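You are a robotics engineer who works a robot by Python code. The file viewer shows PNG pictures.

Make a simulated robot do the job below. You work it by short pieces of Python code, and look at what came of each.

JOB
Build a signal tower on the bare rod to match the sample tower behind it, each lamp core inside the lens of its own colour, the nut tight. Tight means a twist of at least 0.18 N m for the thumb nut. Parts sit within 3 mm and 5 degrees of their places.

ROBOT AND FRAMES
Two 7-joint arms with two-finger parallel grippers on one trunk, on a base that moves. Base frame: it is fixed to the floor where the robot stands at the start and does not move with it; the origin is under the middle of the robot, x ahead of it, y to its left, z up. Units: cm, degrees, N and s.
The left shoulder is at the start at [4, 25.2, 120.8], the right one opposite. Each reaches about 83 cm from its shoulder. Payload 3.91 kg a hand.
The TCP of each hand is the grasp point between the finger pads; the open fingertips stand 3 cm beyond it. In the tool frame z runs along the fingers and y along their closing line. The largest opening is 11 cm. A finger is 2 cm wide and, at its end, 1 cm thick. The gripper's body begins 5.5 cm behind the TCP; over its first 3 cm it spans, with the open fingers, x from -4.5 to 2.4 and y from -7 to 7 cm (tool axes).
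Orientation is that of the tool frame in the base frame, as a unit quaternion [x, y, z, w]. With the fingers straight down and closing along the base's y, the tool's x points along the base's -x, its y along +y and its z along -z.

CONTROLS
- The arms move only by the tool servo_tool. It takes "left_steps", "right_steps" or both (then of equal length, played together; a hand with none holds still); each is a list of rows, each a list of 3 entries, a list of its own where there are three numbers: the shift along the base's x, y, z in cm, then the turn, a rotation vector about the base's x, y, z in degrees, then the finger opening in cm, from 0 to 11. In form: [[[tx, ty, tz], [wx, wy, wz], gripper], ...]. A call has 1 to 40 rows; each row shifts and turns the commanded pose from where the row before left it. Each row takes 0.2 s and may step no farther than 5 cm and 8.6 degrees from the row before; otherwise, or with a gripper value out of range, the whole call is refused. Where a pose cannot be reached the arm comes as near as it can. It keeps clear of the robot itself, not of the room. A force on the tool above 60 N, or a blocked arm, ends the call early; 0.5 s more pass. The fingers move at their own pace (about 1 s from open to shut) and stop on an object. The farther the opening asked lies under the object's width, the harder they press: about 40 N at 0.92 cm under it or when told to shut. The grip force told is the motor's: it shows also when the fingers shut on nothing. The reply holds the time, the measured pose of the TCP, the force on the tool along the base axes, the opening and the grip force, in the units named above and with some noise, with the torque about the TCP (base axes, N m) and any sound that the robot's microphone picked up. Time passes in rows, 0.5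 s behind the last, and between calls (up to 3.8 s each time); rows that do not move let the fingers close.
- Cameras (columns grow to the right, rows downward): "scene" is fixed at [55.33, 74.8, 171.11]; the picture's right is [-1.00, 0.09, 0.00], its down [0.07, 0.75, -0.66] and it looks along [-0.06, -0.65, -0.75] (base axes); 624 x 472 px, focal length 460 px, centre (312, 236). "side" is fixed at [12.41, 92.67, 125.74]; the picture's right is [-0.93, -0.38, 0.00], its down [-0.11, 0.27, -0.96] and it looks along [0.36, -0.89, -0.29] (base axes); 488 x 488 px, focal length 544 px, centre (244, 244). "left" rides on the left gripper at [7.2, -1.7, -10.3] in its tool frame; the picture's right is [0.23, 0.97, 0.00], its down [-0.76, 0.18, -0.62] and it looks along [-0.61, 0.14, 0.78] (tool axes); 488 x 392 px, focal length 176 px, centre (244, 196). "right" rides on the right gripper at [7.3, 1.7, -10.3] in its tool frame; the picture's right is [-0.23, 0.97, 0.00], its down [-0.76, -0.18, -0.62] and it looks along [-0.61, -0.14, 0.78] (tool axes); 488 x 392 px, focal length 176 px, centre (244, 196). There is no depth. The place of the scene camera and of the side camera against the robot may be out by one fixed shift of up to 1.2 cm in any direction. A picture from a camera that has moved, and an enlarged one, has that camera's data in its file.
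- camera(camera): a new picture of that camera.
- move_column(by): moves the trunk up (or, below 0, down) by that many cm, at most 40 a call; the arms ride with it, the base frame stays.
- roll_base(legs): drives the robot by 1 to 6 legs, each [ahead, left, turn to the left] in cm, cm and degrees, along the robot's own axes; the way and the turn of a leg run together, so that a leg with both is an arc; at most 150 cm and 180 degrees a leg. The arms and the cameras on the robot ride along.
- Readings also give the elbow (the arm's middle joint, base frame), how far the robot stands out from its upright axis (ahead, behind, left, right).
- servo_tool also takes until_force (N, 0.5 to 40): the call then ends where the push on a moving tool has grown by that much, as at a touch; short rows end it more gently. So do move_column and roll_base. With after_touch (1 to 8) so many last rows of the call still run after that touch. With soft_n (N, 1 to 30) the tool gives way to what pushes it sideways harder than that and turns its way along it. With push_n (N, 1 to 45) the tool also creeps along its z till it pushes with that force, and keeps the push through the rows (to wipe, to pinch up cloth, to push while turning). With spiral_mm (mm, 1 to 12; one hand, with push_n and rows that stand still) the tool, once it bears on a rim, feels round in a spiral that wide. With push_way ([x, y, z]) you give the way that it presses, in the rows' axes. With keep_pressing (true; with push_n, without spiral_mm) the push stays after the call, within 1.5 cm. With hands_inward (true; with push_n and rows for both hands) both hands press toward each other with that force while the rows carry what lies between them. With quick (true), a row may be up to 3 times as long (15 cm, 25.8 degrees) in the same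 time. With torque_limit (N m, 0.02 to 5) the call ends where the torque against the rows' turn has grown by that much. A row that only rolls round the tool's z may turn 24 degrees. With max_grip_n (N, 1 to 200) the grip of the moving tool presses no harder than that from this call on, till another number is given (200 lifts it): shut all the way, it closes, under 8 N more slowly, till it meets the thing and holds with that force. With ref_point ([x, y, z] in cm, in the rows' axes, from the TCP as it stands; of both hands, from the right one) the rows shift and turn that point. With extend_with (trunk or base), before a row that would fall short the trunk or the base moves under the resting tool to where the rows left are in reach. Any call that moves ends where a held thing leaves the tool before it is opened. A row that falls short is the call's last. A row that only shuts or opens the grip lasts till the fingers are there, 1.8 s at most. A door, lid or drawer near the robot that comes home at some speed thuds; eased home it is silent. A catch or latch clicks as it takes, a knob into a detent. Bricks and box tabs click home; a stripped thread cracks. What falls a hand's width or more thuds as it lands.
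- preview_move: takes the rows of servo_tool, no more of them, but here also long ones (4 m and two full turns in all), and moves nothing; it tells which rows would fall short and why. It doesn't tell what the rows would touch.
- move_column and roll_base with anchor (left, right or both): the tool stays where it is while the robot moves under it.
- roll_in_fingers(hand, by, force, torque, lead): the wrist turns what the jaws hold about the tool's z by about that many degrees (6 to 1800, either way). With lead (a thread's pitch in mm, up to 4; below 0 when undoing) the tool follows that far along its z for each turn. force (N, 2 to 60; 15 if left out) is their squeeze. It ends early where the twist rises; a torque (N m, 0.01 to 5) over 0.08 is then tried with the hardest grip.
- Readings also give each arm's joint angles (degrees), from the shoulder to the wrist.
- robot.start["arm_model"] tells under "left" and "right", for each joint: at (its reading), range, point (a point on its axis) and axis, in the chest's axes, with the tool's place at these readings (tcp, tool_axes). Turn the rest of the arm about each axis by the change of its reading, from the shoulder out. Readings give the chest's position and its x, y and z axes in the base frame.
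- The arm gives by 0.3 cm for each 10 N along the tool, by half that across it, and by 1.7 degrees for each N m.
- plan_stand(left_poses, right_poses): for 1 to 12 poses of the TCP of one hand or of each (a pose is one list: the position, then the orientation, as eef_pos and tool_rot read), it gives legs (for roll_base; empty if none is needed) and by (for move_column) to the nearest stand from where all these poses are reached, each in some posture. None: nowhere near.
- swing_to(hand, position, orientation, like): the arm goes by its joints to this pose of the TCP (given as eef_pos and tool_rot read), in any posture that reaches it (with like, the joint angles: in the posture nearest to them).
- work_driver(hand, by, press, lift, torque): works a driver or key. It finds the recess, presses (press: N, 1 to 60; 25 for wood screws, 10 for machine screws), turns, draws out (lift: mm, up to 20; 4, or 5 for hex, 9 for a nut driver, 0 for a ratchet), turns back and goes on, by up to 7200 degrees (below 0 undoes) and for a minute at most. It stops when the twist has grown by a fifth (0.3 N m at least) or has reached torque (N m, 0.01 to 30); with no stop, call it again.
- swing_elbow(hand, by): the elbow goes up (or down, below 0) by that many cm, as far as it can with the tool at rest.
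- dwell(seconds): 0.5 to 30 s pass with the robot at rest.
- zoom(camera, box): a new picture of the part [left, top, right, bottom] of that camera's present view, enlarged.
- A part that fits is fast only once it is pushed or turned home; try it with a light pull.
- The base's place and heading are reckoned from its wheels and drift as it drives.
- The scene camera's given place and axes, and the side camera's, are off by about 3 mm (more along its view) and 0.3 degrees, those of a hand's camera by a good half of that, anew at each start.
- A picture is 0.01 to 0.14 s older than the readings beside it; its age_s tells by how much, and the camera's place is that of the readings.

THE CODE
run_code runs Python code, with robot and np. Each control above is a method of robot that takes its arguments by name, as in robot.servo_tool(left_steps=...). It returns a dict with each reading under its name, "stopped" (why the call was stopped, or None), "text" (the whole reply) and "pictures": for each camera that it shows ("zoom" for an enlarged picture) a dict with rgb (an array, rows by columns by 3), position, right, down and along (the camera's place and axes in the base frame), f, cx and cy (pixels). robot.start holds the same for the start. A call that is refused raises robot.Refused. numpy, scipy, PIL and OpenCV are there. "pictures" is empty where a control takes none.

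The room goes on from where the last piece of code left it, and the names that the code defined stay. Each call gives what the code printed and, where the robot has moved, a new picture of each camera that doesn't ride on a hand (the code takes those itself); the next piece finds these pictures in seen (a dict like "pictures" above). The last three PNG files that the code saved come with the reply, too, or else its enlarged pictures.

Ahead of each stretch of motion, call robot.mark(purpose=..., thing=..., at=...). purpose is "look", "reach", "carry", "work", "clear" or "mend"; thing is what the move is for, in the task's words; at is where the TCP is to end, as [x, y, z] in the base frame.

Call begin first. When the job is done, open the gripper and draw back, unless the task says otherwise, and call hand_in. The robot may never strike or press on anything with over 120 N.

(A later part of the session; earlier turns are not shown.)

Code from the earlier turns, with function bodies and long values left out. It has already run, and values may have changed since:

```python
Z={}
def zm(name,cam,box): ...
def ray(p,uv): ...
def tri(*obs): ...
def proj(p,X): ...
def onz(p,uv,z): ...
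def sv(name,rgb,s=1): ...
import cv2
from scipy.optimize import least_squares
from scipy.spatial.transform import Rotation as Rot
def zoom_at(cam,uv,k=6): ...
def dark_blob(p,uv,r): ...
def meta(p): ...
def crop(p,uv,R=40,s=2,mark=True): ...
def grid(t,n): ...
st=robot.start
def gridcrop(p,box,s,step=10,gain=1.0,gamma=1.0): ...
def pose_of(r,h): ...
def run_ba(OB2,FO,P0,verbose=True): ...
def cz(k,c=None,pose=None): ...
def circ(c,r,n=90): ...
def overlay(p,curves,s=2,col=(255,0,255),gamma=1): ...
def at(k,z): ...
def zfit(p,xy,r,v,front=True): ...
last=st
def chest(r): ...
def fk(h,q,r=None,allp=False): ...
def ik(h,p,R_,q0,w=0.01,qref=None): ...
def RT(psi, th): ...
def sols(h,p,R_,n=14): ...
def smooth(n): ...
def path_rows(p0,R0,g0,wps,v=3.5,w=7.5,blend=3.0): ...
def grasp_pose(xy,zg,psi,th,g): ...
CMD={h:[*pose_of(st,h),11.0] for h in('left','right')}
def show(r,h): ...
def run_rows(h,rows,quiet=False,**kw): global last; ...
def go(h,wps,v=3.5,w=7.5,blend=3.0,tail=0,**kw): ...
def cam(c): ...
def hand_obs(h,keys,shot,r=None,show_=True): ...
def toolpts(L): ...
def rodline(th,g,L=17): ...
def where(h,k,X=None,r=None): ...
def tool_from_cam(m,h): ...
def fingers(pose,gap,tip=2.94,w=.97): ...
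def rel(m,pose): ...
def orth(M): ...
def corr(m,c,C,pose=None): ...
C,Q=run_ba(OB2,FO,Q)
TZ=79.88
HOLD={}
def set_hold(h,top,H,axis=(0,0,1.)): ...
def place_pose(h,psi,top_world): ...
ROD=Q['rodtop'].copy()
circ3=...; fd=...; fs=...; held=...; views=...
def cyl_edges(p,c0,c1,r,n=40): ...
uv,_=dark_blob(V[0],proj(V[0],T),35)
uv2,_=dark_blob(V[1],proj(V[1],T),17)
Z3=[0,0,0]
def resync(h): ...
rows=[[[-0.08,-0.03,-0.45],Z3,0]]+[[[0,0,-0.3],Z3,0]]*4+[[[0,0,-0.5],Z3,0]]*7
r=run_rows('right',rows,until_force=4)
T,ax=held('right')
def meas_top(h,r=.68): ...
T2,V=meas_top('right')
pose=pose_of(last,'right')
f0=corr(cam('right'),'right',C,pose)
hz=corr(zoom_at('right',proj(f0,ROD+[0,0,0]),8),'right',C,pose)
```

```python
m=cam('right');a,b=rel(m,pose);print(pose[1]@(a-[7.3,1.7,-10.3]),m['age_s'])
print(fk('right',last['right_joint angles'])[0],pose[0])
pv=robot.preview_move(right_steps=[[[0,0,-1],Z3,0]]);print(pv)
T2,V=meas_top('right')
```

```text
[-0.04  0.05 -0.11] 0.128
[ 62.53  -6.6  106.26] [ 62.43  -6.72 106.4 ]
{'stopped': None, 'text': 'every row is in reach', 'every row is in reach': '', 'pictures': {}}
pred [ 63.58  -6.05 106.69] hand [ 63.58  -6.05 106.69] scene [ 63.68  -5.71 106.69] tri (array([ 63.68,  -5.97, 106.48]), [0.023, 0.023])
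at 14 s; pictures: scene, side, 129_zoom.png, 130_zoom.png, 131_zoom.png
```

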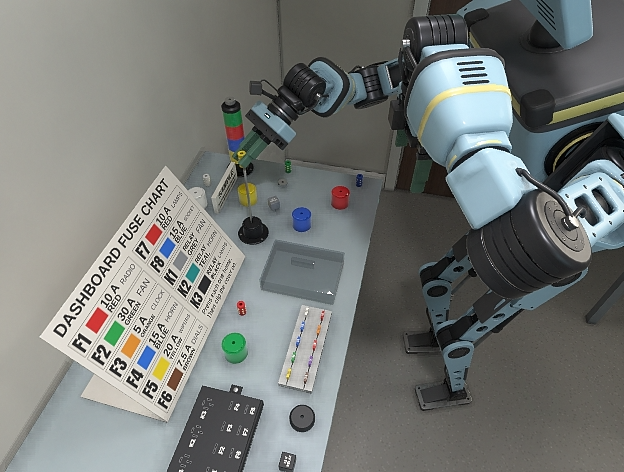

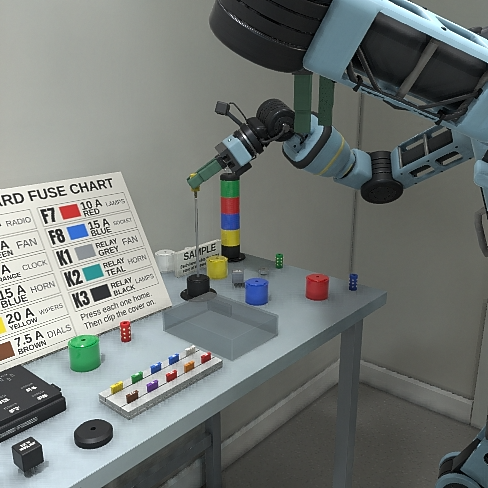

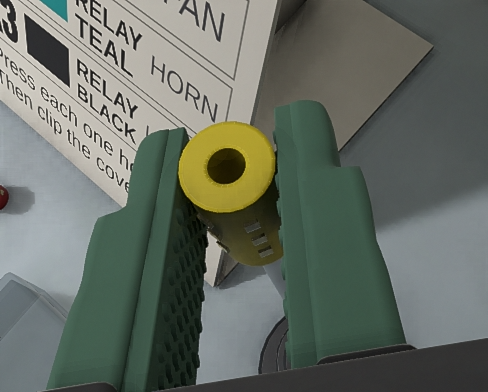

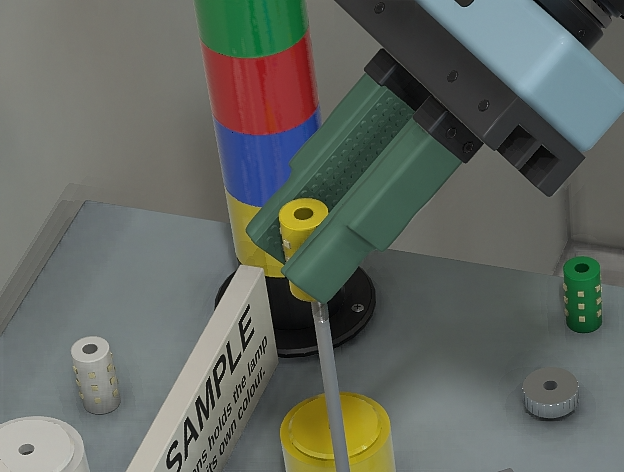

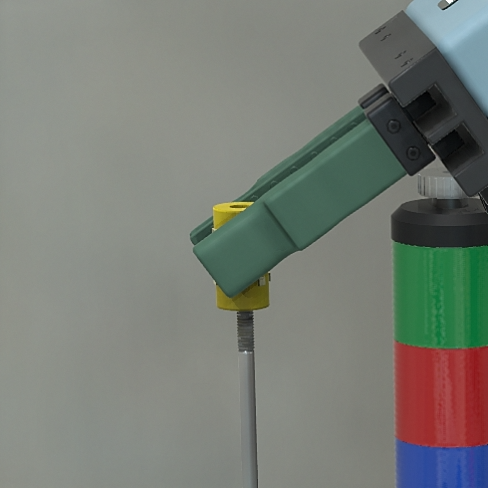

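```python
def best(r,h):
    p_,R_=pose_of(r,h);pf,Rf=fk(h,r[h+'_joint angles'],r);return .3*p_+.7*pf,R_
CMD['right'][0]=best(last,'right')[0]
rows=[[[-0.07,-0.02,-0.05],Z3,0]]+[[[0,0,-0.2],Z3,0]]*3+[[[0,0,-0.5],Z3,0]]*8
r=run_rows('right',rows,until_force=9);print(best(last,'right')[0])
T2,V=meas_top('right');sv('t',overlay(V[0],[],gamma=.7,s=1));sv('t3',overlay(V[2],[],gamma=.7,s=1))
```

```text
t=17.1 stop=None right p=[ 62.3   -6.68 101.54] err=[-0.13 -0.02 -0.11] rerr=[ 0.09 -0.14  0.16] F=[0.7, 2.2, 0.9] T=[0.0, -0.01, 0.03] gap=1.71 gf=17.6 q=[66.0, 21.3, -45.1, 97.2, -148.3, 62.8, 21.0] el=[28.8, -35.17, 101.31]
[ 62.38  -6.66 101.54]
pred [ 63.45  -6.01 101.83] hand [ 63.56  -5.96 101.83] scene [ 62.9   -7.28 101.83] tri (array([ 63.01,  -6.32, 102.74]), [0.217, 0.217])
at 17 s; pictures: scene, side, t.png, t3.png
```

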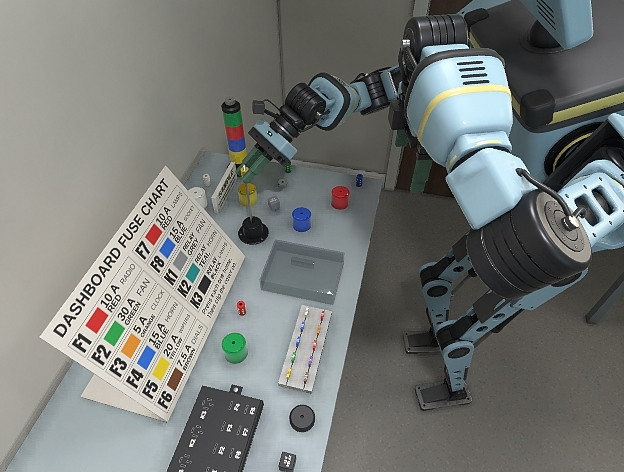

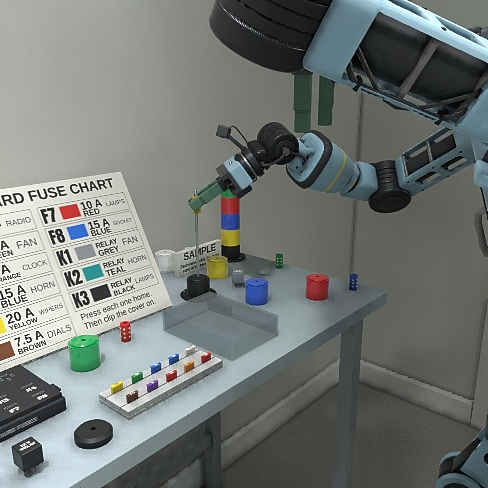

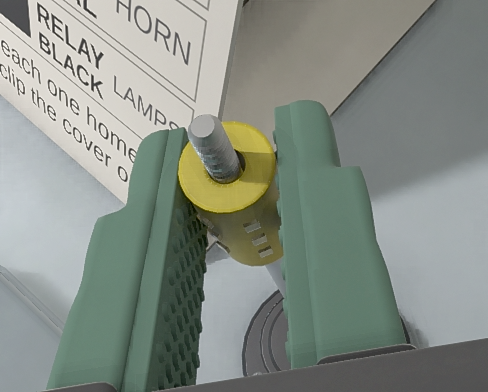

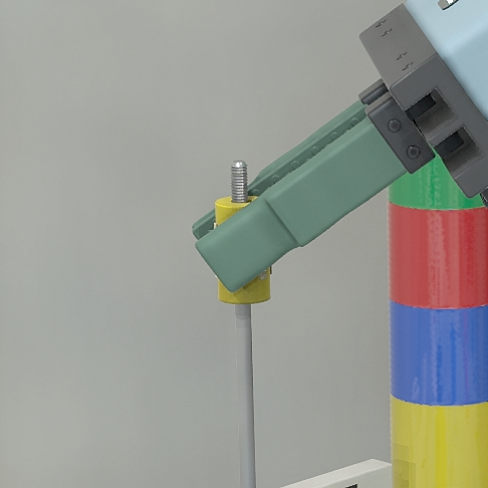

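```python
def down_rows(d,step=1.0,lat=(0,0),slow=0.6,g=0):
    n=max(int(np.ceil((d-slow)/step)),1);rows=[[[0,0,-(d-slow)/n],Z3,g] for i in range(n)]
    rows[0][0][0]+=lat[0];rows[0][0][1]+=lat[1]
    if slow>0: rows+=[[[0,0,-slow/3],Z3,g]]*3
    return rows
r=run_rows('right',down_rows(14.2,lat=(.03,.06)),until_force=8);print(best(last,'right')[0],held('right'))
T,ax=held('right');V=views('right',T-[0,0,2]);sv('t',overlay(V[0],[],gamma=.7,s=1));sv('t2',overlay(V[1],[],gamma=.7,s=1));sv('t3',overlay(V[2],[circ(Q['rodbot'],.9)],gamma=.7,s=2))
```

```text
t=23.5 stop=None right p=[62.36 -6.67 87.42] err=[-0.1  -0.07 -0.03] rerr=[-0.05 -0.01  0.1 ] F=[-1.8, 2.5, 1.4] T=[-0.01, -0.01, 0.09] gap=1.71 gf=17.5 q=[55.4, 19.2, -48.2, 84.6, -155.2, 44.1, 17.7] el=[25.11, -34.07, 96.34]
[62.43 -6.68 87.4 ] (array([63.51, -6.  , 87.71]), array([-0.,  0.,  1.]))
at 24 s; pictures: scene, side, t.png, t2.png, t3.png
```

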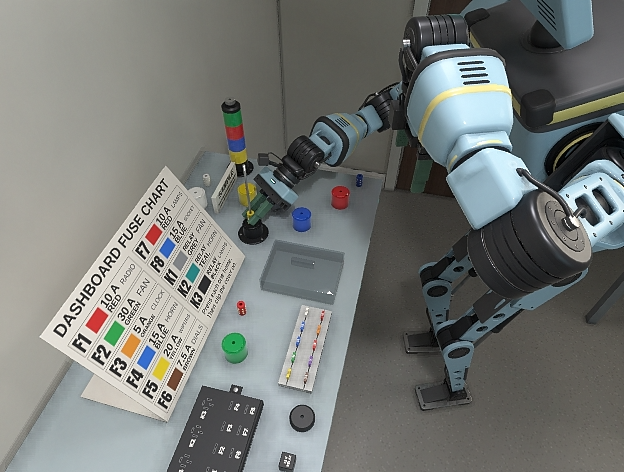

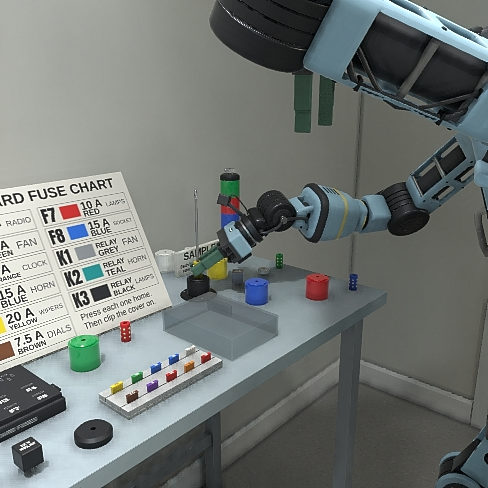

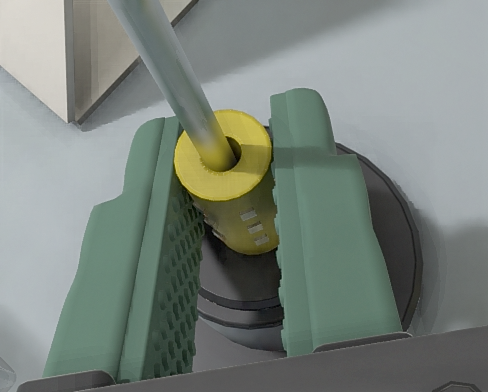

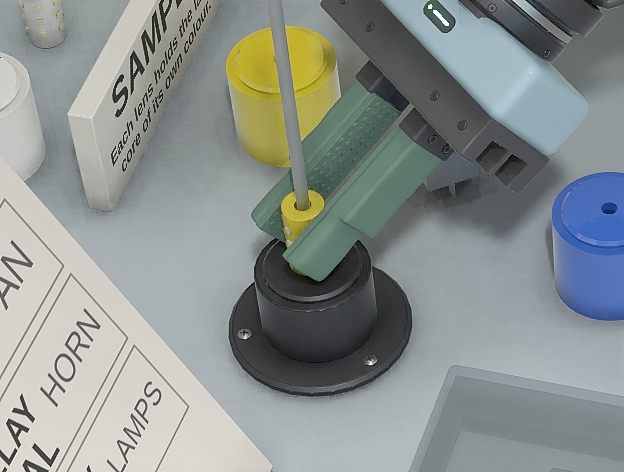

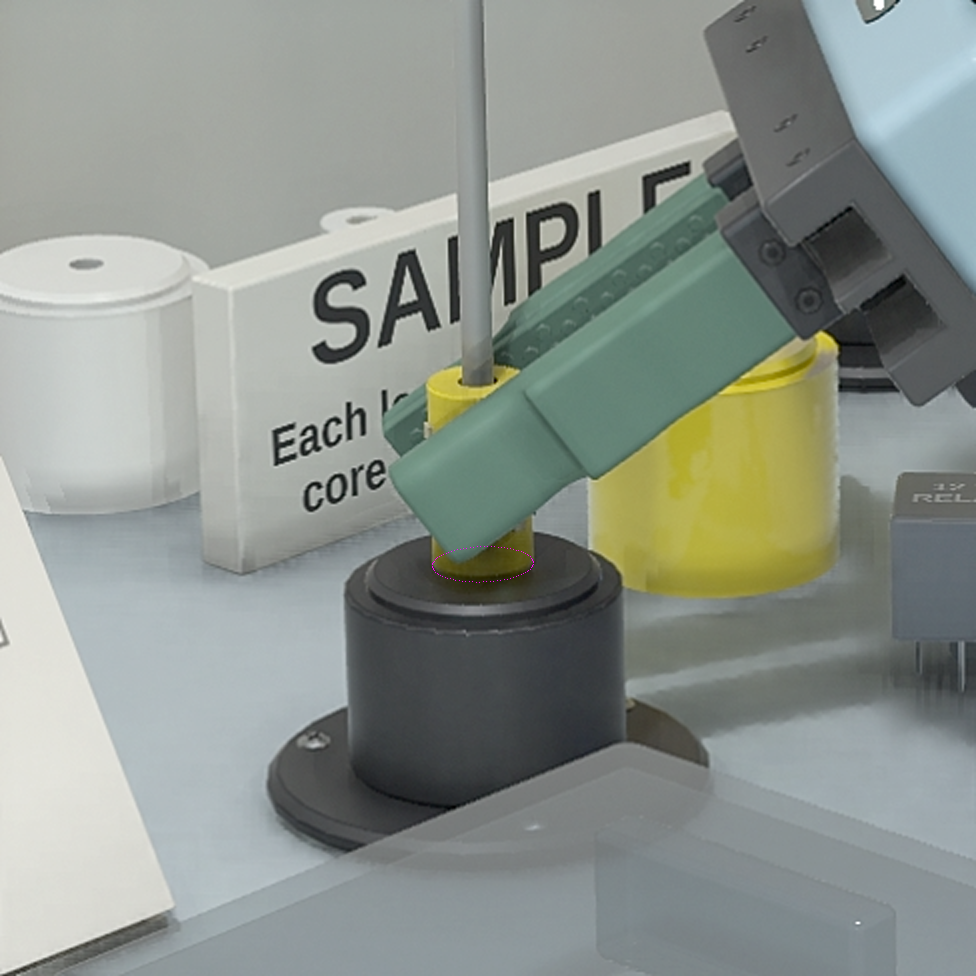

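```python
def boxpts(x,y,z,d=0.7):
    f=lambda a:np.linspace(a[0],a[1],max(2,int(np.ceil((a[1]-a[0])/d))+1))
    G=np.stack(np.meshgrid(f(x),f(y),f(z),indexing='ij'),-1);m=np.ones(G.shape[:3],bool);m[1:-1,1:-1,1:-1]=False;return G[m]
def hand_pts(h,gap):
    L=[]
    for s in(-1,1):
        o=lambda a,b:sorted([s*(gap/2+a),s*(gap/2+b)])
        L+=[boxpts((-1,1),o(0,1),(0.4,3),.5),boxpts((-1,1),o(0,1.6),(-4.5,0.4),.6),boxpts((-1.3,1.3),o(0,1.7),(-5.5,-4.5))]
    L+=[boxpts((-2.4,2.4),(-5.6,5.6),(-10.8,-5.5)),boxpts((-4.6,-2.4),(-3,3),(-11,-5.5)),boxpts((-4.5,4.5),(-4.5,4.5),(-23,-11),1.5)]
    s=1 if h=='right' else -1
    L+=[boxpts((6,9.6),sorted((s*.2,s*3.4)),(-13,-9.6))]
    return np.vstack(L)
def d_cyl(X,xy,r,z0,z1):
    a=np.linalg.norm(X[:,:2]-np.array(xy)[:2],axis=1)-r;b=np.maximum(X[:,2]-z1,z0-X[:,2])
    return np.where((a>0)|(b>0),np.hypot(np.maximum(a,0),np.maximum(b,0)),np.maximum(a,b))
def d_box(X,c,ang,hx,hy,z1):
    t=np.radians(ang);d=X[:,:2]-np.array(c);q=np.c_[abs(d@[np.cos(t),np.sin(t)])-hx,abs(d@[-np.sin(t),np.cos(t)])-hy,X[:,2]-z1]
    return np.linalg.norm(np.maximum(q,0),axis=1)+np.minimum(q.max(1),0)
def d_chart(X):
    o=np.array([65.6,2.4,80.2]);u=np.array([14.7,38.9,0]);Lu=np.linalg.norm(u);u=u/Lu;v=np.array([79.84,-3.57,106.3])-o;v-=u*(v@u);Lv=np.linalg.norm(v);v/=Lv
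    d=X-o;a=d@u;b=d@v;n=d@np.cross(u,v);return np.sqrt(np.maximum(np.maximum(-a-.5,a-Lu),0)**2+np.maximum(np.maximum(-b,b-Lv),0)**2+n**2)-.3
TOWER={'top':87.6,'lens':83.9}
GONE={'core_y'}
def obstacles():
    O={'table':lambda X:d_box(X,(66.9,22.5),-18,28,56,TZ),'chart':d_chart,'sign':lambda X:d_box(X,(71.15,-21.2),-19.5,.55,7.4,85.9),
    'relay':lambda X:d_cyl(X,(57.95,-14.3),1.9,70,83.7),'cover':lambda X:d_box(X,(51.5,8.4),-16.5,8.8,6.3,84),'strip':lambda X:d_box(X,(52.3,27.8),-18.5,3.5,9.9,82.6),
    'fusebox':lambda X:d_box(X,(70.6,46),-18,6.5,9.2,82.6),'lug':lambda X:d_cyl(X,(67.5,35.8),1.6,70,80.6),'relay2':lambda X:d_cyl(X,(57.55,50.7),1.9,70,83.7),
    'sample':lambda X:d_cyl(X,(67.42,-32.1),2.5,70,103.5),'sflange':lambda X:d_cyl(X,(67.42,-32.1),4,70,80.4),'flange':lambda X:d_cyl(X,ROD,4,70,80.4),
    'rod':lambda X:d_cyl(X,ROD,.3,70,103.2),'tcore':lambda X:d_cyl(X,ROD,.9,70,TOWER['top']),'tlens':lambda X:d_cyl(X,ROD,2.5,70,TOWER['lens']+.3)}
    for k in Q:
        if k in GONE or k.startswith('rod'):continue
        r={'cor':.9,'len':2.5,'cap':2.5,'nut':1.3}[k[:3]];O[k]=lambda X,k=k,r=r:d_cyl(X,Q[k],r,70,Q[k][2])
    return O
def check(h,rows,start=None,hold=None,thr=2.0):
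    p,R_,g=start or CMD[h];O=obstacles();out={}
    for i,(a,b,g2) in enumerate(rows):
        for f in(.5,1):
            pp=p+np.array(a)*f;RR=Rot.from_rotvec(np.array(b)*f,degrees=True).as_matrix()@R_
            L=hand_pts(h,max(g+(g2-g)*f,2*hold if hold else 0));X=pp+L@RR.T
            if hold:
                H=HOLD[h];X=np.vstack([X]+[pp+circ3(H['top']-H['ax']*t,H['ax'],hold,20)@RR.T for t in np.linspace(0,H['H'],4)])
            for k,fn in O.items():
                d=fn(X).min()
                if d<thr and d<out.get(k,(9,))[0]: out[k]=(round(float(d),2),i)
        p,R_,g=pp,RR,g2
    print(len(rows),'rows; clearances',out);return out
def hd(psi): return np.array([np.cos(np.radians(psi)),np.sin(np.radians(psi)),0])
UP=np.array([0,0,1.])
p,R_,_=CMD['right']
pg,Rg=grasp_pose(Q['lens_y'],TZ+2.6,22,50,1.8)
wps=[(p-4.2*hd(30)+2.5*UP,R_,5),(pg-1.5*hd(22)+7*UP,Rg,7.6),(pg+2*UP-.3*hd(22),Rg,7.4),(pg,Rg,7.2)]
rel_rows=[[Z3,Z3,3.6]]
rows,_=path_rows(p,R_,3.6,wps,v=2.6)
check('right',rows,start=(p,R_,3.6));print(robot.preview_move(right_steps=rel_rows+rows)['text'])
```

```text
13 rows; clearances {'rod': (1.47, 0), 'tcore': (0.87, 0), 'tlens': (0.81, 0), 'lens_y': (1.1, 12), 'relay': (0.34, 12), 'table': (1.06, 12), 'sign': (1.96, 12)}
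every row is in reach
at 24 s; pictures: scene, side
```

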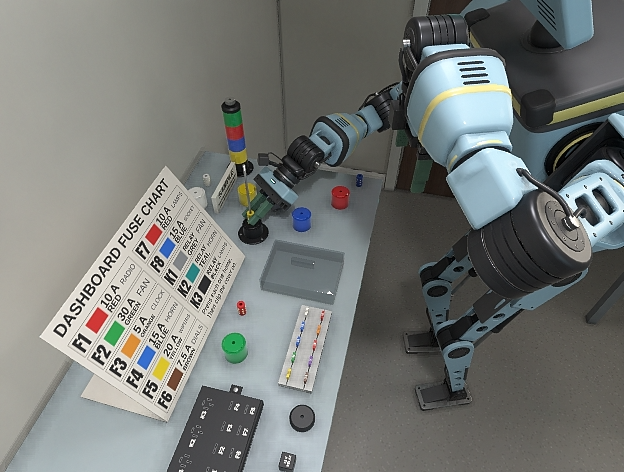

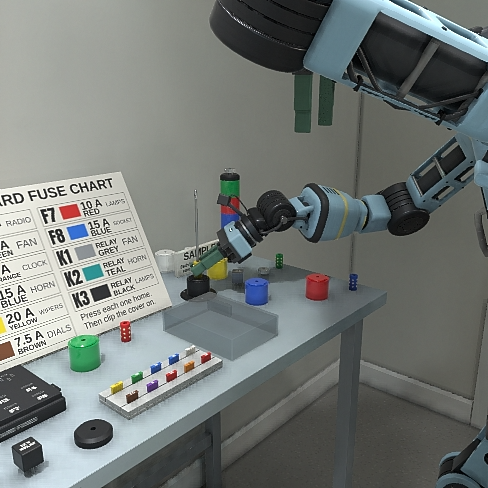

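```python
def scan(h,k,zg,g,gap,psis,ths):
    O=obstacles();L=hand_pts(h,gap)
    for th in ths:
        for psi in psis:
            pg,Rg=grasp_pose(Q[k],TZ+zg,psi,th,g);X=pg+L@Rg.T
            d={n:round(float(f(X).min()),1) for n,f in O.items() if n!=k}
            print(k,th,psi,sorted([(v,n) for n,v in d.items()])[:4])
scan('right','lens_y',2.8,1.8,7.0,[22,28,34,40],[50,47])
scan('right','core_b',2.05,1.8,4.0,[10,25,40],[50])
scan('right','lens_b',2.7,1.8,7.0,[0,15,30,45,60],[50,45])
scan('right','lens_r',2.7,1.8,7.0,[15,30],[40])
scan('right','core_g',2.05,1.8,4.0,[15,30],[35])
scan('left','core_r',2.3,1.8,4.0,[-15,-25,-35,-45],[35,40])
scan('left','lens_g',2.7,1.8,7.0,[-15,-25,-35],[35])
```

```text
lens_y 50 22 [(0.5, 'relay'), (1.3, 'table'), (2.0, 'sign'), (2.9, 'nut')]
lens_y 50 28 [(0.4, 'relay'), (1.3, 'table'), (1.8, 'sign'), (2.9, 'nut')]
lens_y 50 34 [(0.5, 'relay'), (1.3, 'table'), (1.6, 'sign'), (2.9, 'nut')]
lens_y 50 40 [(0.7, 'relay'), (1.3, 'table'), (1.5, 'sign'), (2.8, 'nut')]
lens_y 47 22 [(0.7, 'relay'), (1.3, 'table'), (2.0, 'sign'), (3.3, 'nut')]
lens_y 47 28 [(0.5, 'relay'), (1.3, 'table'), (1.8, 'sign'), (3.3, 'nut')]
lens_y 47 34 [(0.6, 'relay'), (1.3, 'table'), (1.6, 'sign'), (3.3, 'nut')]
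lens_y 47 40 [(0.7, 'relay'), (1.3, 'table'), (1.5, 'sign'), (3.2, 'nut')]
core_b 50 10 [(0.5, 'table'), (4.1, 'lens_r'), (17.4, 'lens_b'), (17.7, 'core_g')]
core_b 50 25 [(0.5, 'table'), (4.7, 'lens_r'), (17.3, 'core_g'), (17.9, 'nut')]
core_b 50 40 [(0.5, 'table'), (5.4, 'lens_r'), (17.1, 'core_g'), (17.5, 'nut')]
lens_b 50 0 [(1.2, 'table'), (2.0, 'lens_r'), (4.1, 'relay'), (4.7, 'cover')]
lens_b 50 15 [(0.8, 'lens_r'), (1.2, 'table'), (3.3, 'relay'), (4.8, 'cover')]
lens_b 50 30 [(1.0, 'lens_r'), (1.2, 'table'), (3.0, 'relay'), (5.2, 'cover')]
lens_b 50 45 [(0.8, 'lens_r'), (1.2, 'table'), (2.8, 'relay'), (5.8, 'flange')]
lens_b 50 60 [(1.2, 'lens_r'), (1.2, 'table'), (2.5, 'relay'), (5.1, 'flange')]
lens_b 45 0 [(1.1, 'table'), (2.4, 'lens_r'), (4.1, 'relay'), (4.7, 'cover')]
lens_b 45 15 [(1.1, 'table'), (1.5, 'lens_r'), (3.3, 'relay'), (4.8, 'cover')]
lens_b 45 30 [(1.1, 'table'), (1.8, 'lens_r'), (3.0, 'relay'), (5.2, 'cover')]
lens_b 45 45 [(1.1, 'table'), (1.6, 'lens_r'), (2.8, 'relay'), (5.8, 'flange')]
lens_b 45 60 [(1.1, 'table'), (1.8, 'lens_r'), (2.5, 'relay'), (5.1, 'flange')]
lens_r 40 15 [(1.1, 'table'), (2.3, 'core_b'), (8.6, 'lens_b'), (12.4, 'nut')]
lens_r 40 30 [(1.1, 'table'), (1.9, 'core_b'), (9.6, 'lens_b'), (11.8, 'nut')]
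core_g 35 15 [(0.5, 'table'), (1.8, 'nut'), (8.1, 'sflange'), (9.5, 'sample')]
core_g 35 30 [(0.5, 'table'), (2.1, 'nut'), (7.5, 'sflange'), (8.9, 'sample')]
core_r 35 -15 [(0.7, 'table'), (3.0, 'cover'), (3.2, 'chart'), (3.8, 'lens_g')]
core_r 35 -25 [(0.7, 'table'), (3.2, 'chart'), (3.4, 'lens_g'), (3.6, 'cover')]
core_r 35 -35 [(0.7, 'table'), (2.6, 'lens_g'), (2.8, 'chart'), (3.8, 'cover')]
core_r 35 -45 [(0.7, 'table'), (2.4, 'chart'), (2.4, 'lens_g'), (3.9, 'cover')]
core_r 40 -15 [(0.7, 'table'), (2.5, 'cover'), (3.2, 'chart'), (3.8, 'lens_g')]
core_r 40 -25 [(0.7, 'table'), (3.2, 'chart'), (3.2, 'cover'), (3.3, 'lens_g')]
core_r 40 -35 [(0.7, 'table'), (2.2, 'lens_g'), (2.8, 'chart'), (3.8, 'cover')]
core_r 40 -45 [(0.7, 'table'), (1.8, 'lens_g'), (2.5, 'chart'), (3.9, 'cover')]
lens_g 35 -15 [(1.1, 'table'), (2.2, 'lug'), (4.2, 'core_r'), (4.2, 'fusebox')]
lens_g 35 -25 [(1.1, 'table'), (2.6, 'lug'), (3.9, 'fusebox'), (4.2, 'strip')]
lens_g 35 -35 [(1.1, 'table'), (3.1, 'lug'), (3.8, 'fusebox'), (4.1, 'strip')]
at 24 s; pictures: none, as the robot has not moved
```

```python
scan('right','lens_y',3.0,2.0,6.6,[5,12,20,45,50],[46])
O=obstacles();L=hand_pts('right',5)
for th in(44,46,50):
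    pg,Rg=grasp_pose(ROD,83.9+3.0,30,th,2.0);X=pg+L@Rg.T
    print(th,O['rod'](X[L[:,0]>5]).min())
```

```text
lens_y 46 5 [(1.3, 'relay'), (1.6, 'table'), (3.1, 'sign'), (3.6, 'nut')]
lens_y 46 12 [(1.3, 'relay'), (1.6, 'table'), (2.7, 'sign'), (3.6, 'nut')]
lens_y 46 20 [(1.0, 'relay'), (1.6, 'table'), (2.4, 'sign'), (3.7, 'nut')]
lens_y 46 45 [(1.1, 'relay'), (1.6, 'table'), (1.7, 'sign'), (3.3, 'sample')]
lens_y 46 50 [(1.3, 'relay'), (1.6, 'table'), (1.7, 'sign'), (2.5, 'sample')]
44 0.8696017155683731
46 1.3875149875620438
50 2.422710045359113
at 24 s; pictures: none, as the robot has not moved
```

```python
p,R_,_=CMD['right']
pg,Rg=grasp_pose(Q['lens_y'],TZ+3.1,12,48,2.0)
wps=[(p-4.2*hd(30)+2.5*UP,R_,5),(pg-1.0*hd(12)+6.5*UP,Rg,7.2),(pg+2*UP,Rg,7.0),(pg,Rg,6.8)]
rows,_=path_rows(p,R_,3.6,wps,v=2.6)
cl=check('right',rows,start=(p,R_,3.6))
assert min(v[0] for v in cl.values())>0.75
robot.mark(purpose='clear',thing='yellow lamp core',at=p.round(1).tolist())
run_rows('right',[[Z3,Z3,3.6]])
robot.mark(purpose='reach',thing='yellow lens',at=pg.round(1).tolist())
r=go('right',wps,v=2.6)
_pose_of=pose_of
def pose_of(r,h):
    p_,R_=_pose_of(r,h)
    if r is st: return p_,R_
    return .3*p_+.7*fk(h,r[h+'_joint angles'],r)[0],R_
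print(pose_of(last,'right')[0]-CMD['right'][0])
Y,pc,_=where('right','lens_y');sv('t',overlay(pc,[circ(Y-[0,0,.3],2.5),circ(Y,.35)],gamma=.7,s=1))
zm('d_x','side',[160,220,260,320]);sv('t2',Z['d_x']['rgb'])
```

```text
12 rows; clearances {'rod': (1.47, 0), 'tcore': (0.87, 0), 'tlens': (0.82, 0), 'lens_y': (0.9, 11), 'relay': (1.26, 11), 'table': (1.69, 11)}
t=24.1 stop=None right p=[62.51 -6.85 87.32] err=[ 0.05 -0.25 -0.13] rerr=[ 0.01 -0.05  0.27] F=[-0.2, 0.0, -0.3] T=[-0.01, -0.04, 0.0] gap=3.6 gf=0.0 q=[55.5, 19.3, -48.2, 84.4, -155.1, 44.0, 17.5] el=[24.99, -34.45, 96.68]
t=27.0 stop=None right p=[ 63.5  -18.96  84.21] err=[-0.01 -0.14 -0.11] rerr=[0.13 0.04 0.13] F=[0.1, -0.2, 0.2] T=[0.0, -0.01, -0.03] gap=6.8 gf=0.0 q=[51.9, 25.0, -41.6, 83.9, -161.0, 51.5, 27.9] el=[23.03, -37.52, 96.43]
[ 0.05 -0.08 -0.07]
lens_y world [ 64.9  -18.53  84.38] diff [-0.06 -0.03  0.  ] tool [ 1.02 -0.08  0.95]
at 27 s; pictures: scene, side, t.png, t2.png
```

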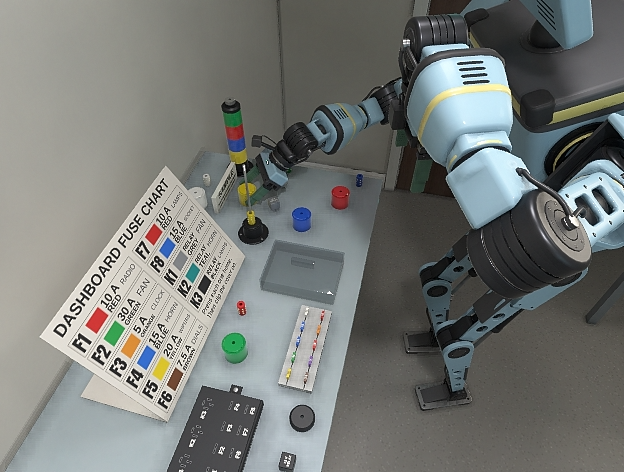

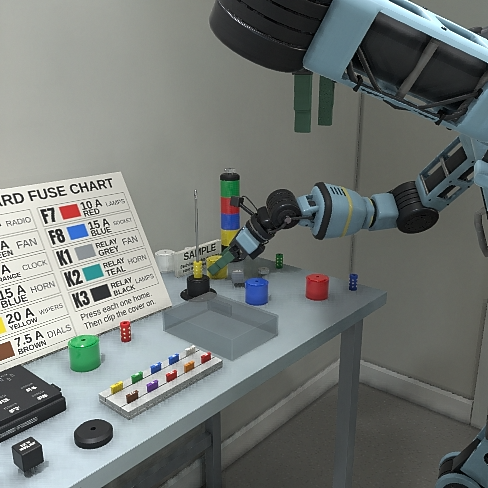

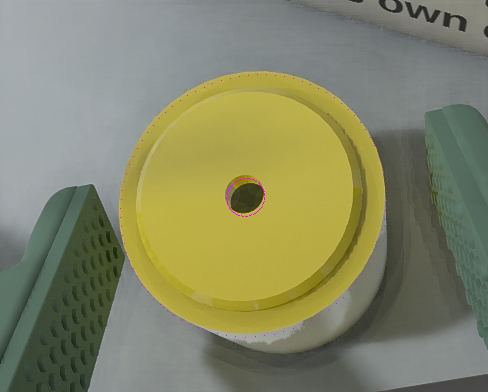

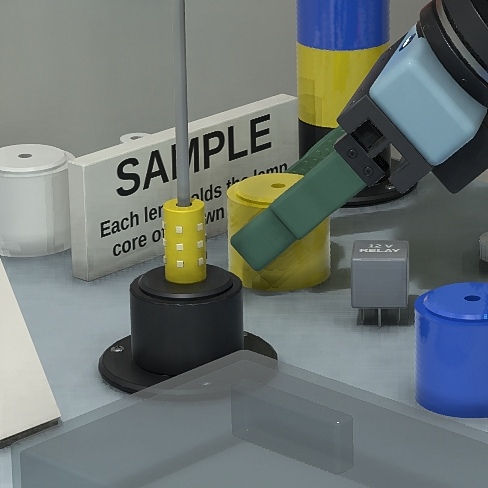

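```python
from scipy.ndimage import map_coordinates
def fit_circles(p,T,ax,specs,search=8,free_z=False,iters=3):
    """fit top centre T so that circles (depth, radius, arc mask) lie on colour edges"""
    im=cv2.GaussianBlur(p['rgb'].astype(np.float32),(0,0),0.8);T=np.array(T,float)
    for it in range(iters):
        E=[]
        for dz,rad in specs:
            X=circ3(T-ax*dz,ax,rad,73)[:-1];uv=proj(p,X);n=proj(p,circ3(T-ax*dz,ax,rad*1.01,73)[:-1])-uv;n/=np.linalg.norm(n,axis=1)[:,None]
            s=np.arange(-search,search+.01,.25);S=uv[:,None]+n[:,None]*s[None,:,None]
            v=np.stack([map_coordinates(im[...,c],[S[...,1]-.5,S[...,0]-.5],order=1,mode='nearest') for c in range(3)],-1)
            g=np.linalg.norm(v[:,4:]-v[:,:-4],axis=-1);j=g.argmax(1);ok=g.max(1)>2.5
            E.append((dz,rad,uv+n*s[2:-2][j][:,None],n,ok))
        def res(d):
            Tn=T+np.r_[d[:2],d[2] if free_z else 0]
            return np.concatenate([(((proj(p,circ3(Tn-ax*dz,ax,rad,73)[:-1])-e)*n).sum(1))[ok] for dz,rad,e,n,ok in E]+[[d[2]*.1]])
        s_=least_squares(res,np.zeros(3),loss='cauchy',f_scale=.7);T=T+np.r_[s_.x[:2],s_.x[2] if free_z else 0];search=max(search*.6,2.5)
    return T,float(np.median(abs(s_.fun))),len(s_.fun)
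def hand_fit(h,T,ax,specs,k=4,**kw):
    pose=pose_of(last,h);f0=corr(cam(h),h,C,pose);pc=corr(zoom_at(h,proj(f0,T),k),h,C,pose)
    Y,e,n=fit_circles(pc,T,ax,specs,**kw);print('fit',Y,'moved',Y-T,'res',round(e,2),n,'tool',pose[1].T@(Y-pose[0]))
    return Y,pc,overlay(pc,[circ3(Y-ax*dz,ax,rad) for dz,rad in specs],gamma=.7)
LENS=[(0,.35),(.3,2.5)];CORE=[(0.03,.37),(.03,.9)]
r=run_rows('right',[[Z3,Z3,0]],max_grip_n=20)
Y,pc,im=hand_fit('right',Q['lens_y'],UP,LENS,free_z=True,search=12);sv('t',im)
set_hold('right',Y,4.5);GONE.add('lens_y')
AIM=np.array([63.6,-5.93,103.2])
pC,RC=place_pose('right',28,AIM+[0,0,1.3])
p,R_,_=CMD['right']
wps=[(p+7*UP,R_,0),(pC+[-.8,-5,5.6],RC,0),(pC+[0,0,5.6],RC,0),(pC+[0,0,2.5],RC,0),(pC,RC,0)]
rows,_=path_rows(*CMD['right'],wps,v=2.8)
cl=check('right',rows,hold=2.5)
```

```text
t=28.1 stop=None right p=[ 63.57 -18.92  84.26] err=[ 0.06 -0.1  -0.06] rerr=[ 0.09 -0.07  0.23] F=[0.3, 0.4, -0.3] T=[0.01, 0.01, 0.0] gap=4.86 gf=17.8 q=[51.9, 25.0, -41.6, 83.9, -161.1, 51.5, 28.0] el=[23.02, -37.67, 96.38]
fit [ 65.01 -18.6   84.48] moved [ 0.05 -0.09  0.1 ] res 0.29 145 tool [ 1.15 -0.    0.95]
17 rows; clearances {'table': (0.37, 0), 'relay': (1.63, 0), 'rod': (1.67, 13)}
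at 28 s; pictures: scene, side, t.png
```

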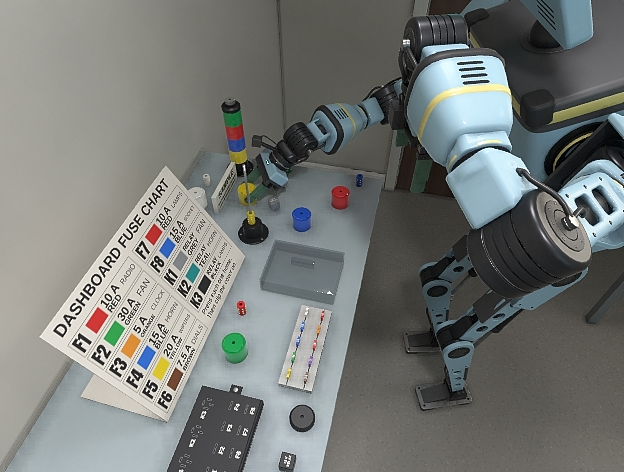

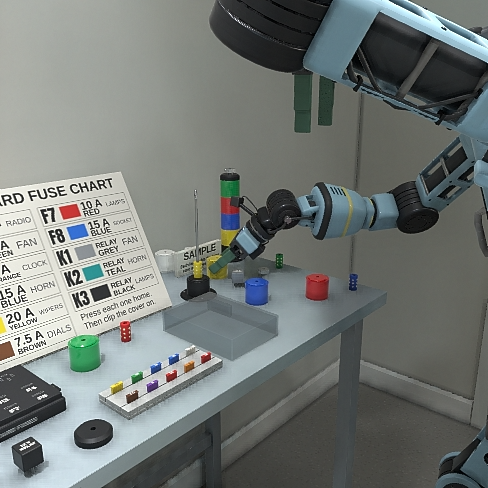

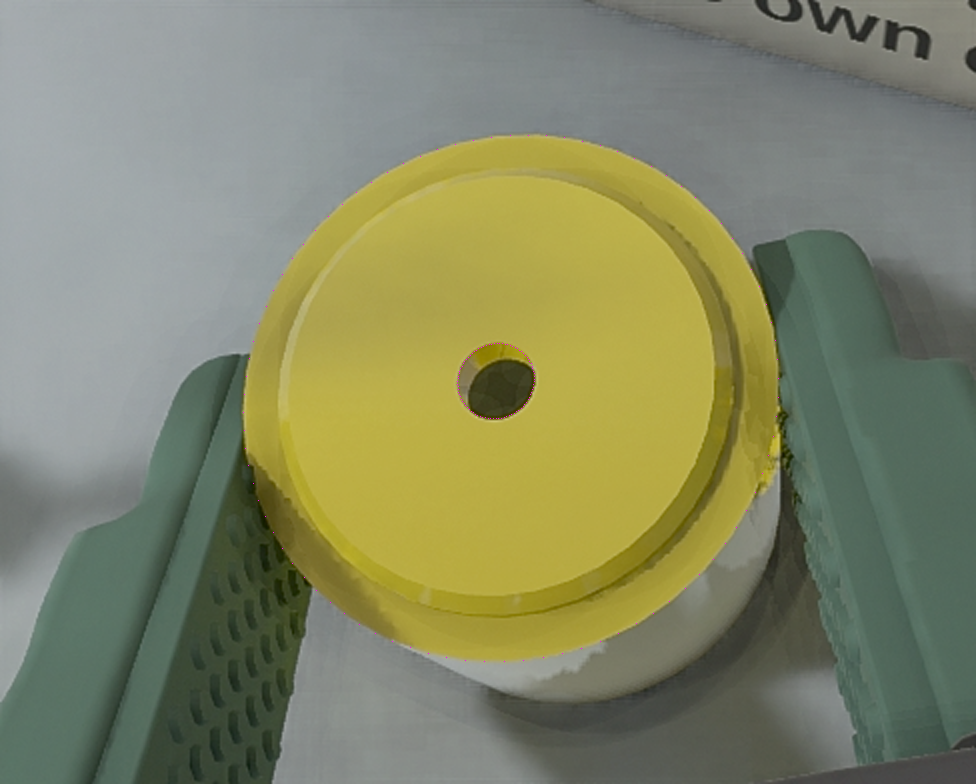

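```python
robot.mark(purpose='carry',thing='yellow lens',at=(pC-[0,0,16.1]).round(1).tolist())
r=go('right',wps,v=2.8,tail=1)
def silh(p,c0,c1,r,search=8):
    """sideways offset (cm, along picture right) of a cylinder's two edges from the prediction"""
    im=cv2.GaussianBlur(p['rgb'].astype(np.float32),(0,0),0.7);X=cyl_edges(p,c0,c1,r,40);uv=proj(p,X);out=[]
    s=np.arange(-search,search+.01,.25)
    for k in(0,1):
        S=uv[k::2][:,None]+np.array([1,0])*s[None,:,None]
        v=np.stack([map_coordinates(im[...,c],[S[...,1]-.5,S[...,0]-.5],order=1,mode='nearest') for c in range(3)],-1)
        g=np.median(np.linalg.norm(v[:,4:]-v[:,:-4],axis=-1),0);out.append(s[2:-2][g.argmax()]*((c0-p['position'])@p['along'])/p['f'])
    return np.array(out)
def align_view(h,specs,rad):
    T,ax=held(h);H=HOLD[h]['H']
    Y,pc,im=hand_fit(h,T,ax,specs,free_z=rad>2)
    pose=pose_of(last,h);HOLD[h]['top']=pose[1].T@(Y-pose[0])
    sc=corr(zoom_at('scene',proj(fs,Y-[0,0,2])),'scene',C);sd=corr(zoom_at('side',proj(fd,Y-[0,0,2])),'side',C)
    Ys,e,n=fit_circles(sc,Y,ax,specs,search=6)
    print('scene fit',Ys,round(e,2),'tri',tri((pc,proj(pc,Y)),(sc,proj(sc,Ys))),'ROD',ROD)
    print('side: part edges',silh(sd,Y-ax*.4,Y-ax*H,rad),'rod edges',silh(sd,ROD-[0,0,4],ROD-[0,0,7],.3,5),'part-rod predicted',(Y-ROD)@sd['right'])
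    sv('t',overlay(pc,[circ3(Y-ax*dz,ax,r_) for dz,r_ in specs]+[circ(ROD,.2,30),circ(ROD-[0,0,.15],.3,30),cyl_edges(pc,ROD,ROD-[0,0,15],.3)],gamma=.6))
    sv('t2',overlay(sc,[circ3(Y-ax*dz,ax,r_) for dz,r_ in specs]+[cyl_edges(sc,ROD,ROD-[0,0,15],.3)],gamma=.7,s=3)[300:1100,550:1350])
    sv('t3',overlay(sd,[circ3(Y-ax*dz,ax,r_) for dz,r_ in specs]+[circ3(Y-ax*H,ax,rad),cyl_edges(sd,Y,Y-ax*H,rad),cyl_edges(sd,ROD,ROD-[0,0,15],.3)],gamma=.7,s=3)[330:1130,330:1130])
    return Y,pc,sc,sd
Y,pc,sc,sd=align_view('right',LENS,2.5)
```

```text
t=31.9 stop=None right p=[ 62.11  -6.73 104.18] err=[-0.18 -0.1  -0.1 ] rerr=[ 0.34 -0.01  0.06] F=[0.2, 0.3, -0.6] T=[0.01, 0.01, -0.04] gap=4.87 gf=17.8 q=[71.5, 19.0, -44.6, 96.2, -145.1, 74.8, 22.5] el=[31.18, -34.02, 103.13]
fit [ 63.41  -6.03 104.4 ] moved [-0.  0. -0.] res 0.35 145 tool [ 1.15 -0.01  0.95]
scene fit [ 63.48  -6.2  104.4 ] 0.16 tri (array([ 63.43,  -6.06, 104.5 ]), [0.04, 0.04]) ROD [ 63.62  -5.98 103.21]
side: part edges [-0.06 -0.03] rod edges [-0.03  0.05] part-rod predicted 0.20720240527234787
at 32 s; pictures: scene, side, t.png, t2.png, t3.png
```

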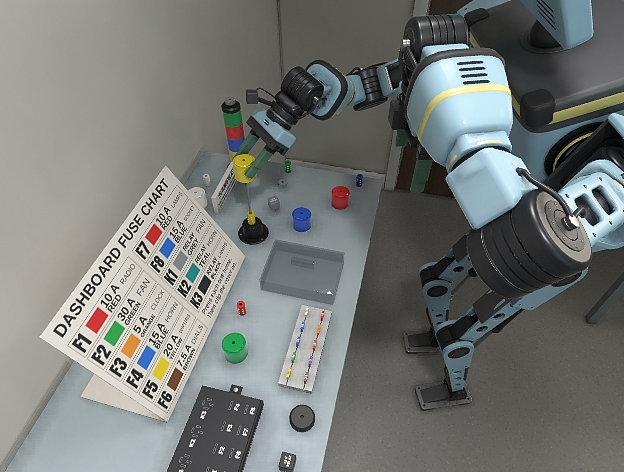

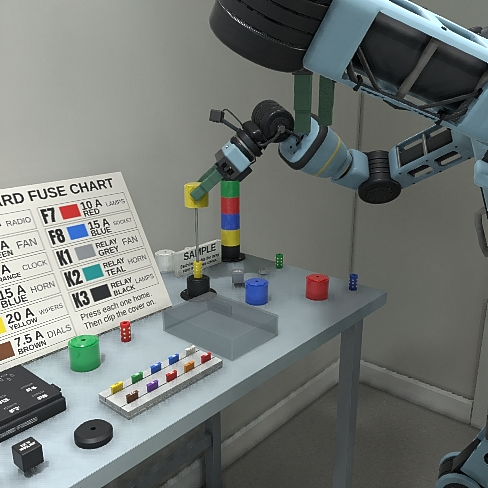

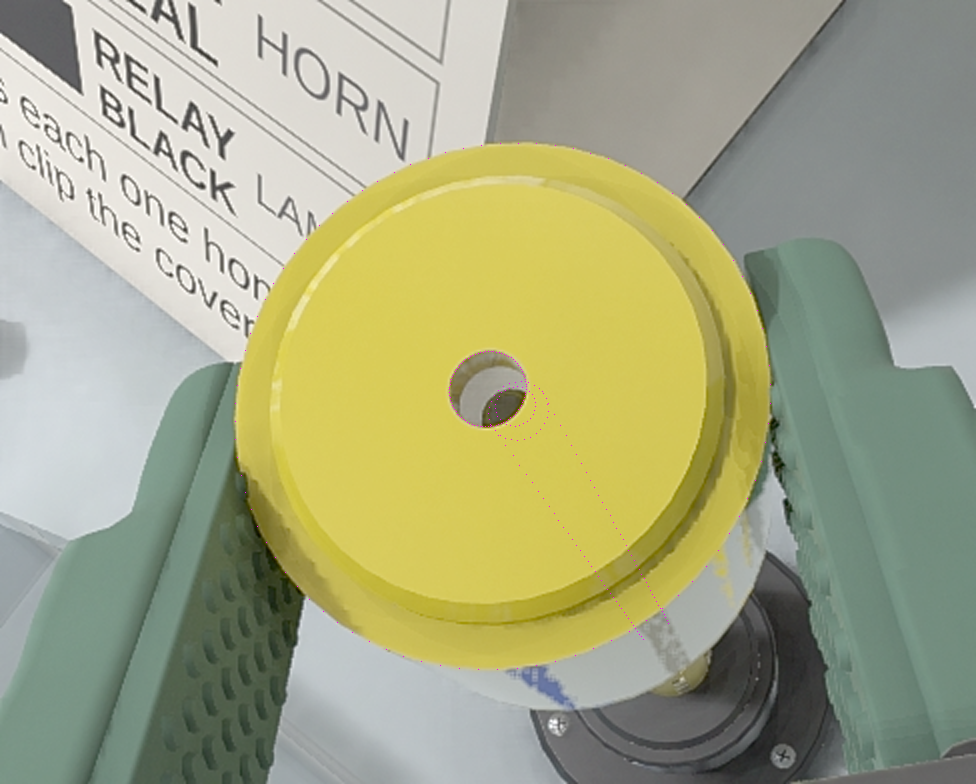

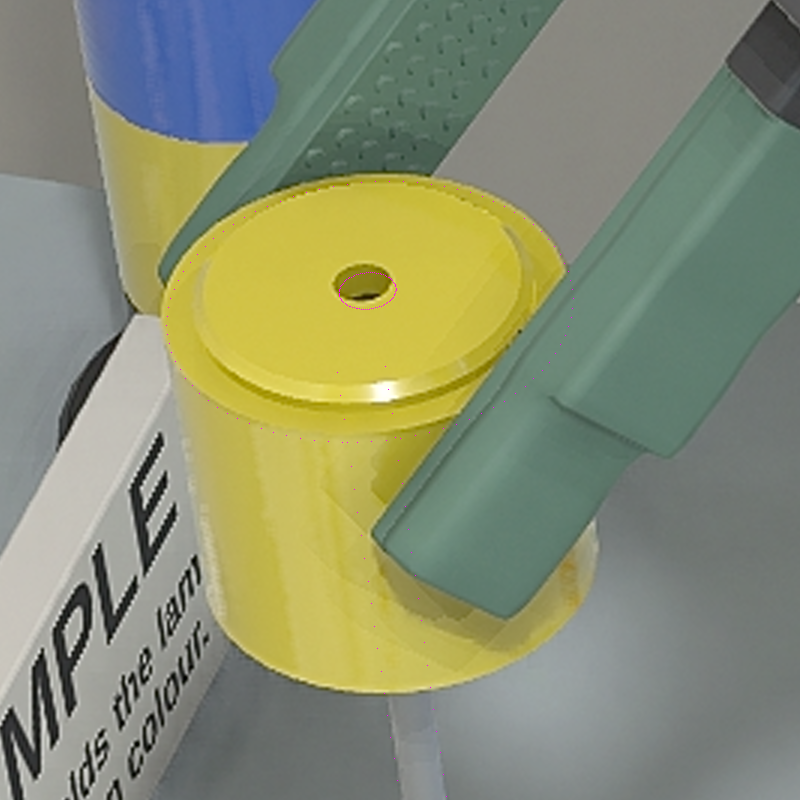

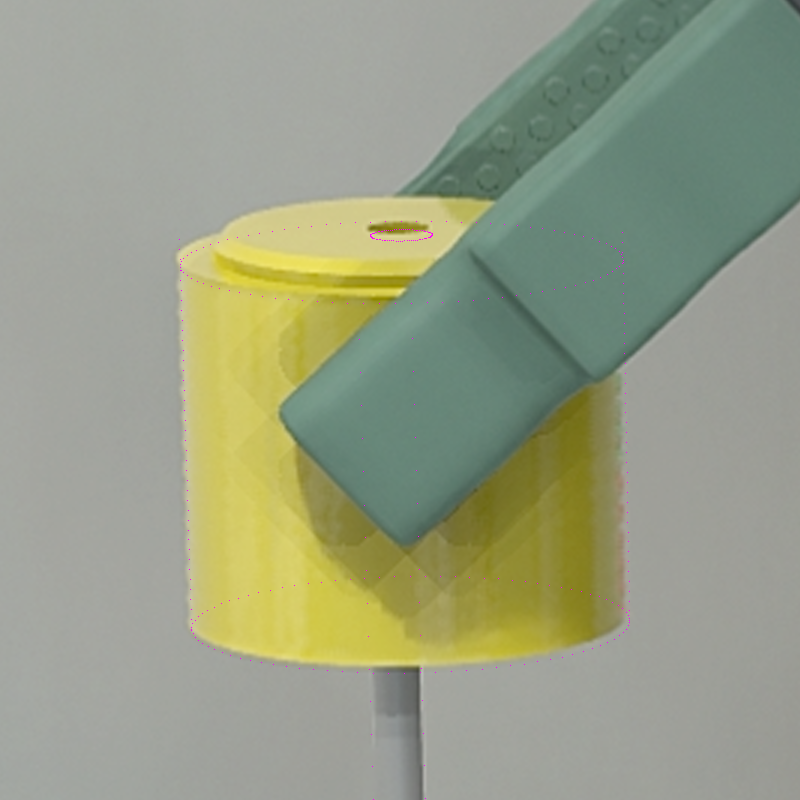

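```python
def hole_view(h,Y,rodxy=None,k=14):
    pose=pose_of(last,h);f0=corr(cam(h),h,C,pose);hz=corr(zoom_at(h,proj(f0,Y-[0,0,.6]),k),h,C,pose)
    R0_=ROD if rodxy is None else np.r_[rodxy[:2],ROD[2]]
    im=overlay(hz,[circ(Y,.35),circ(Y-[0,0,.5],.35),circ(R0_,.2,40),circ(R0_-[0,0,.15],.3,40)],gamma=.6,s=2)
    return hz,im
hz,im=hole_view('right',Y);sv('t',im)
print(proj(hz,ROD)*2,[ (d,(proj(hz,ROD+d)-proj(hz,ROD))*2) for d in np.eye(3)*.1])
```

```text
[556.29 386.46] [(array([0.1, 0. , 0. ]), array([ 11.63, -33.08])), (array([0. , 0.1, 0. ]), array([-32.99,  -9.54])), (array([0. , 0. , 0.1]), array([ -6.78, -10.84]))]
at 32 s; pictures: t.png
```

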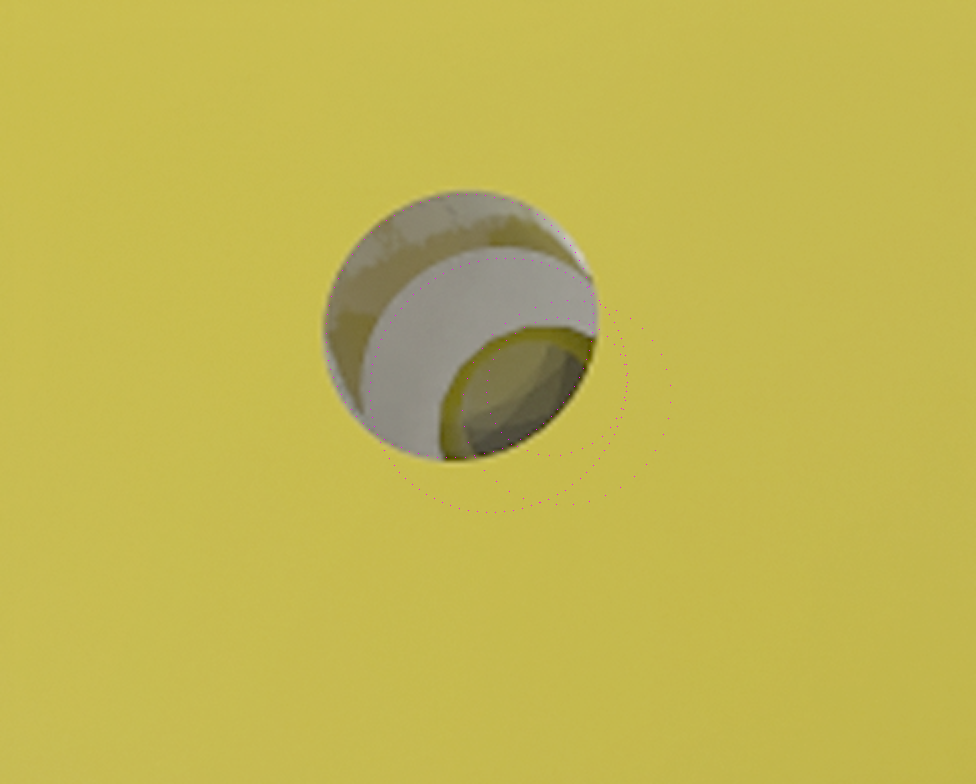

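```python
rows=[[[0.13,0.10,-0.25],Z3,0],[[0,0,-0.25],Z3,0]]+[[[0,0,-0.25],Z3,0]]*4+down_rows(13.8,slow=0)
r=run_rows('right',rows,until_force=8);print(held('right'))
if r['stopped']: resync('right')
T,ax=held('right');V=views('right',T-[0,0,2]);sv('t',overlay(V[0],[],gamma=.7,s=1));sv('t2',overlay(V[1],[],gamma=.7,s=1));sv('t3',overlay(V[2],[],gamma=.7,s=2))
```

```text
t=39.2 stop=None right p=[62.29 -6.61 88.76] err=[-0.14 -0.09 -0.22] rerr=[ 0.34 -0.01  0.06] F=[-1.4, 0.5, -1.1] T=[-0.01, 0.01, 0.03] gap=4.87 gf=17.4 q=[59.2, 18.2, -49.1, 85.4, -153.3, 55.0, 20.1] el=[26.52, -33.56, 97.69]
(array([63.59, -5.92, 88.98]), array([-0.  , -0.01,  1.  ]))
at 39 s; pictures: scene, side, t.png, t2.png, t3.png
```

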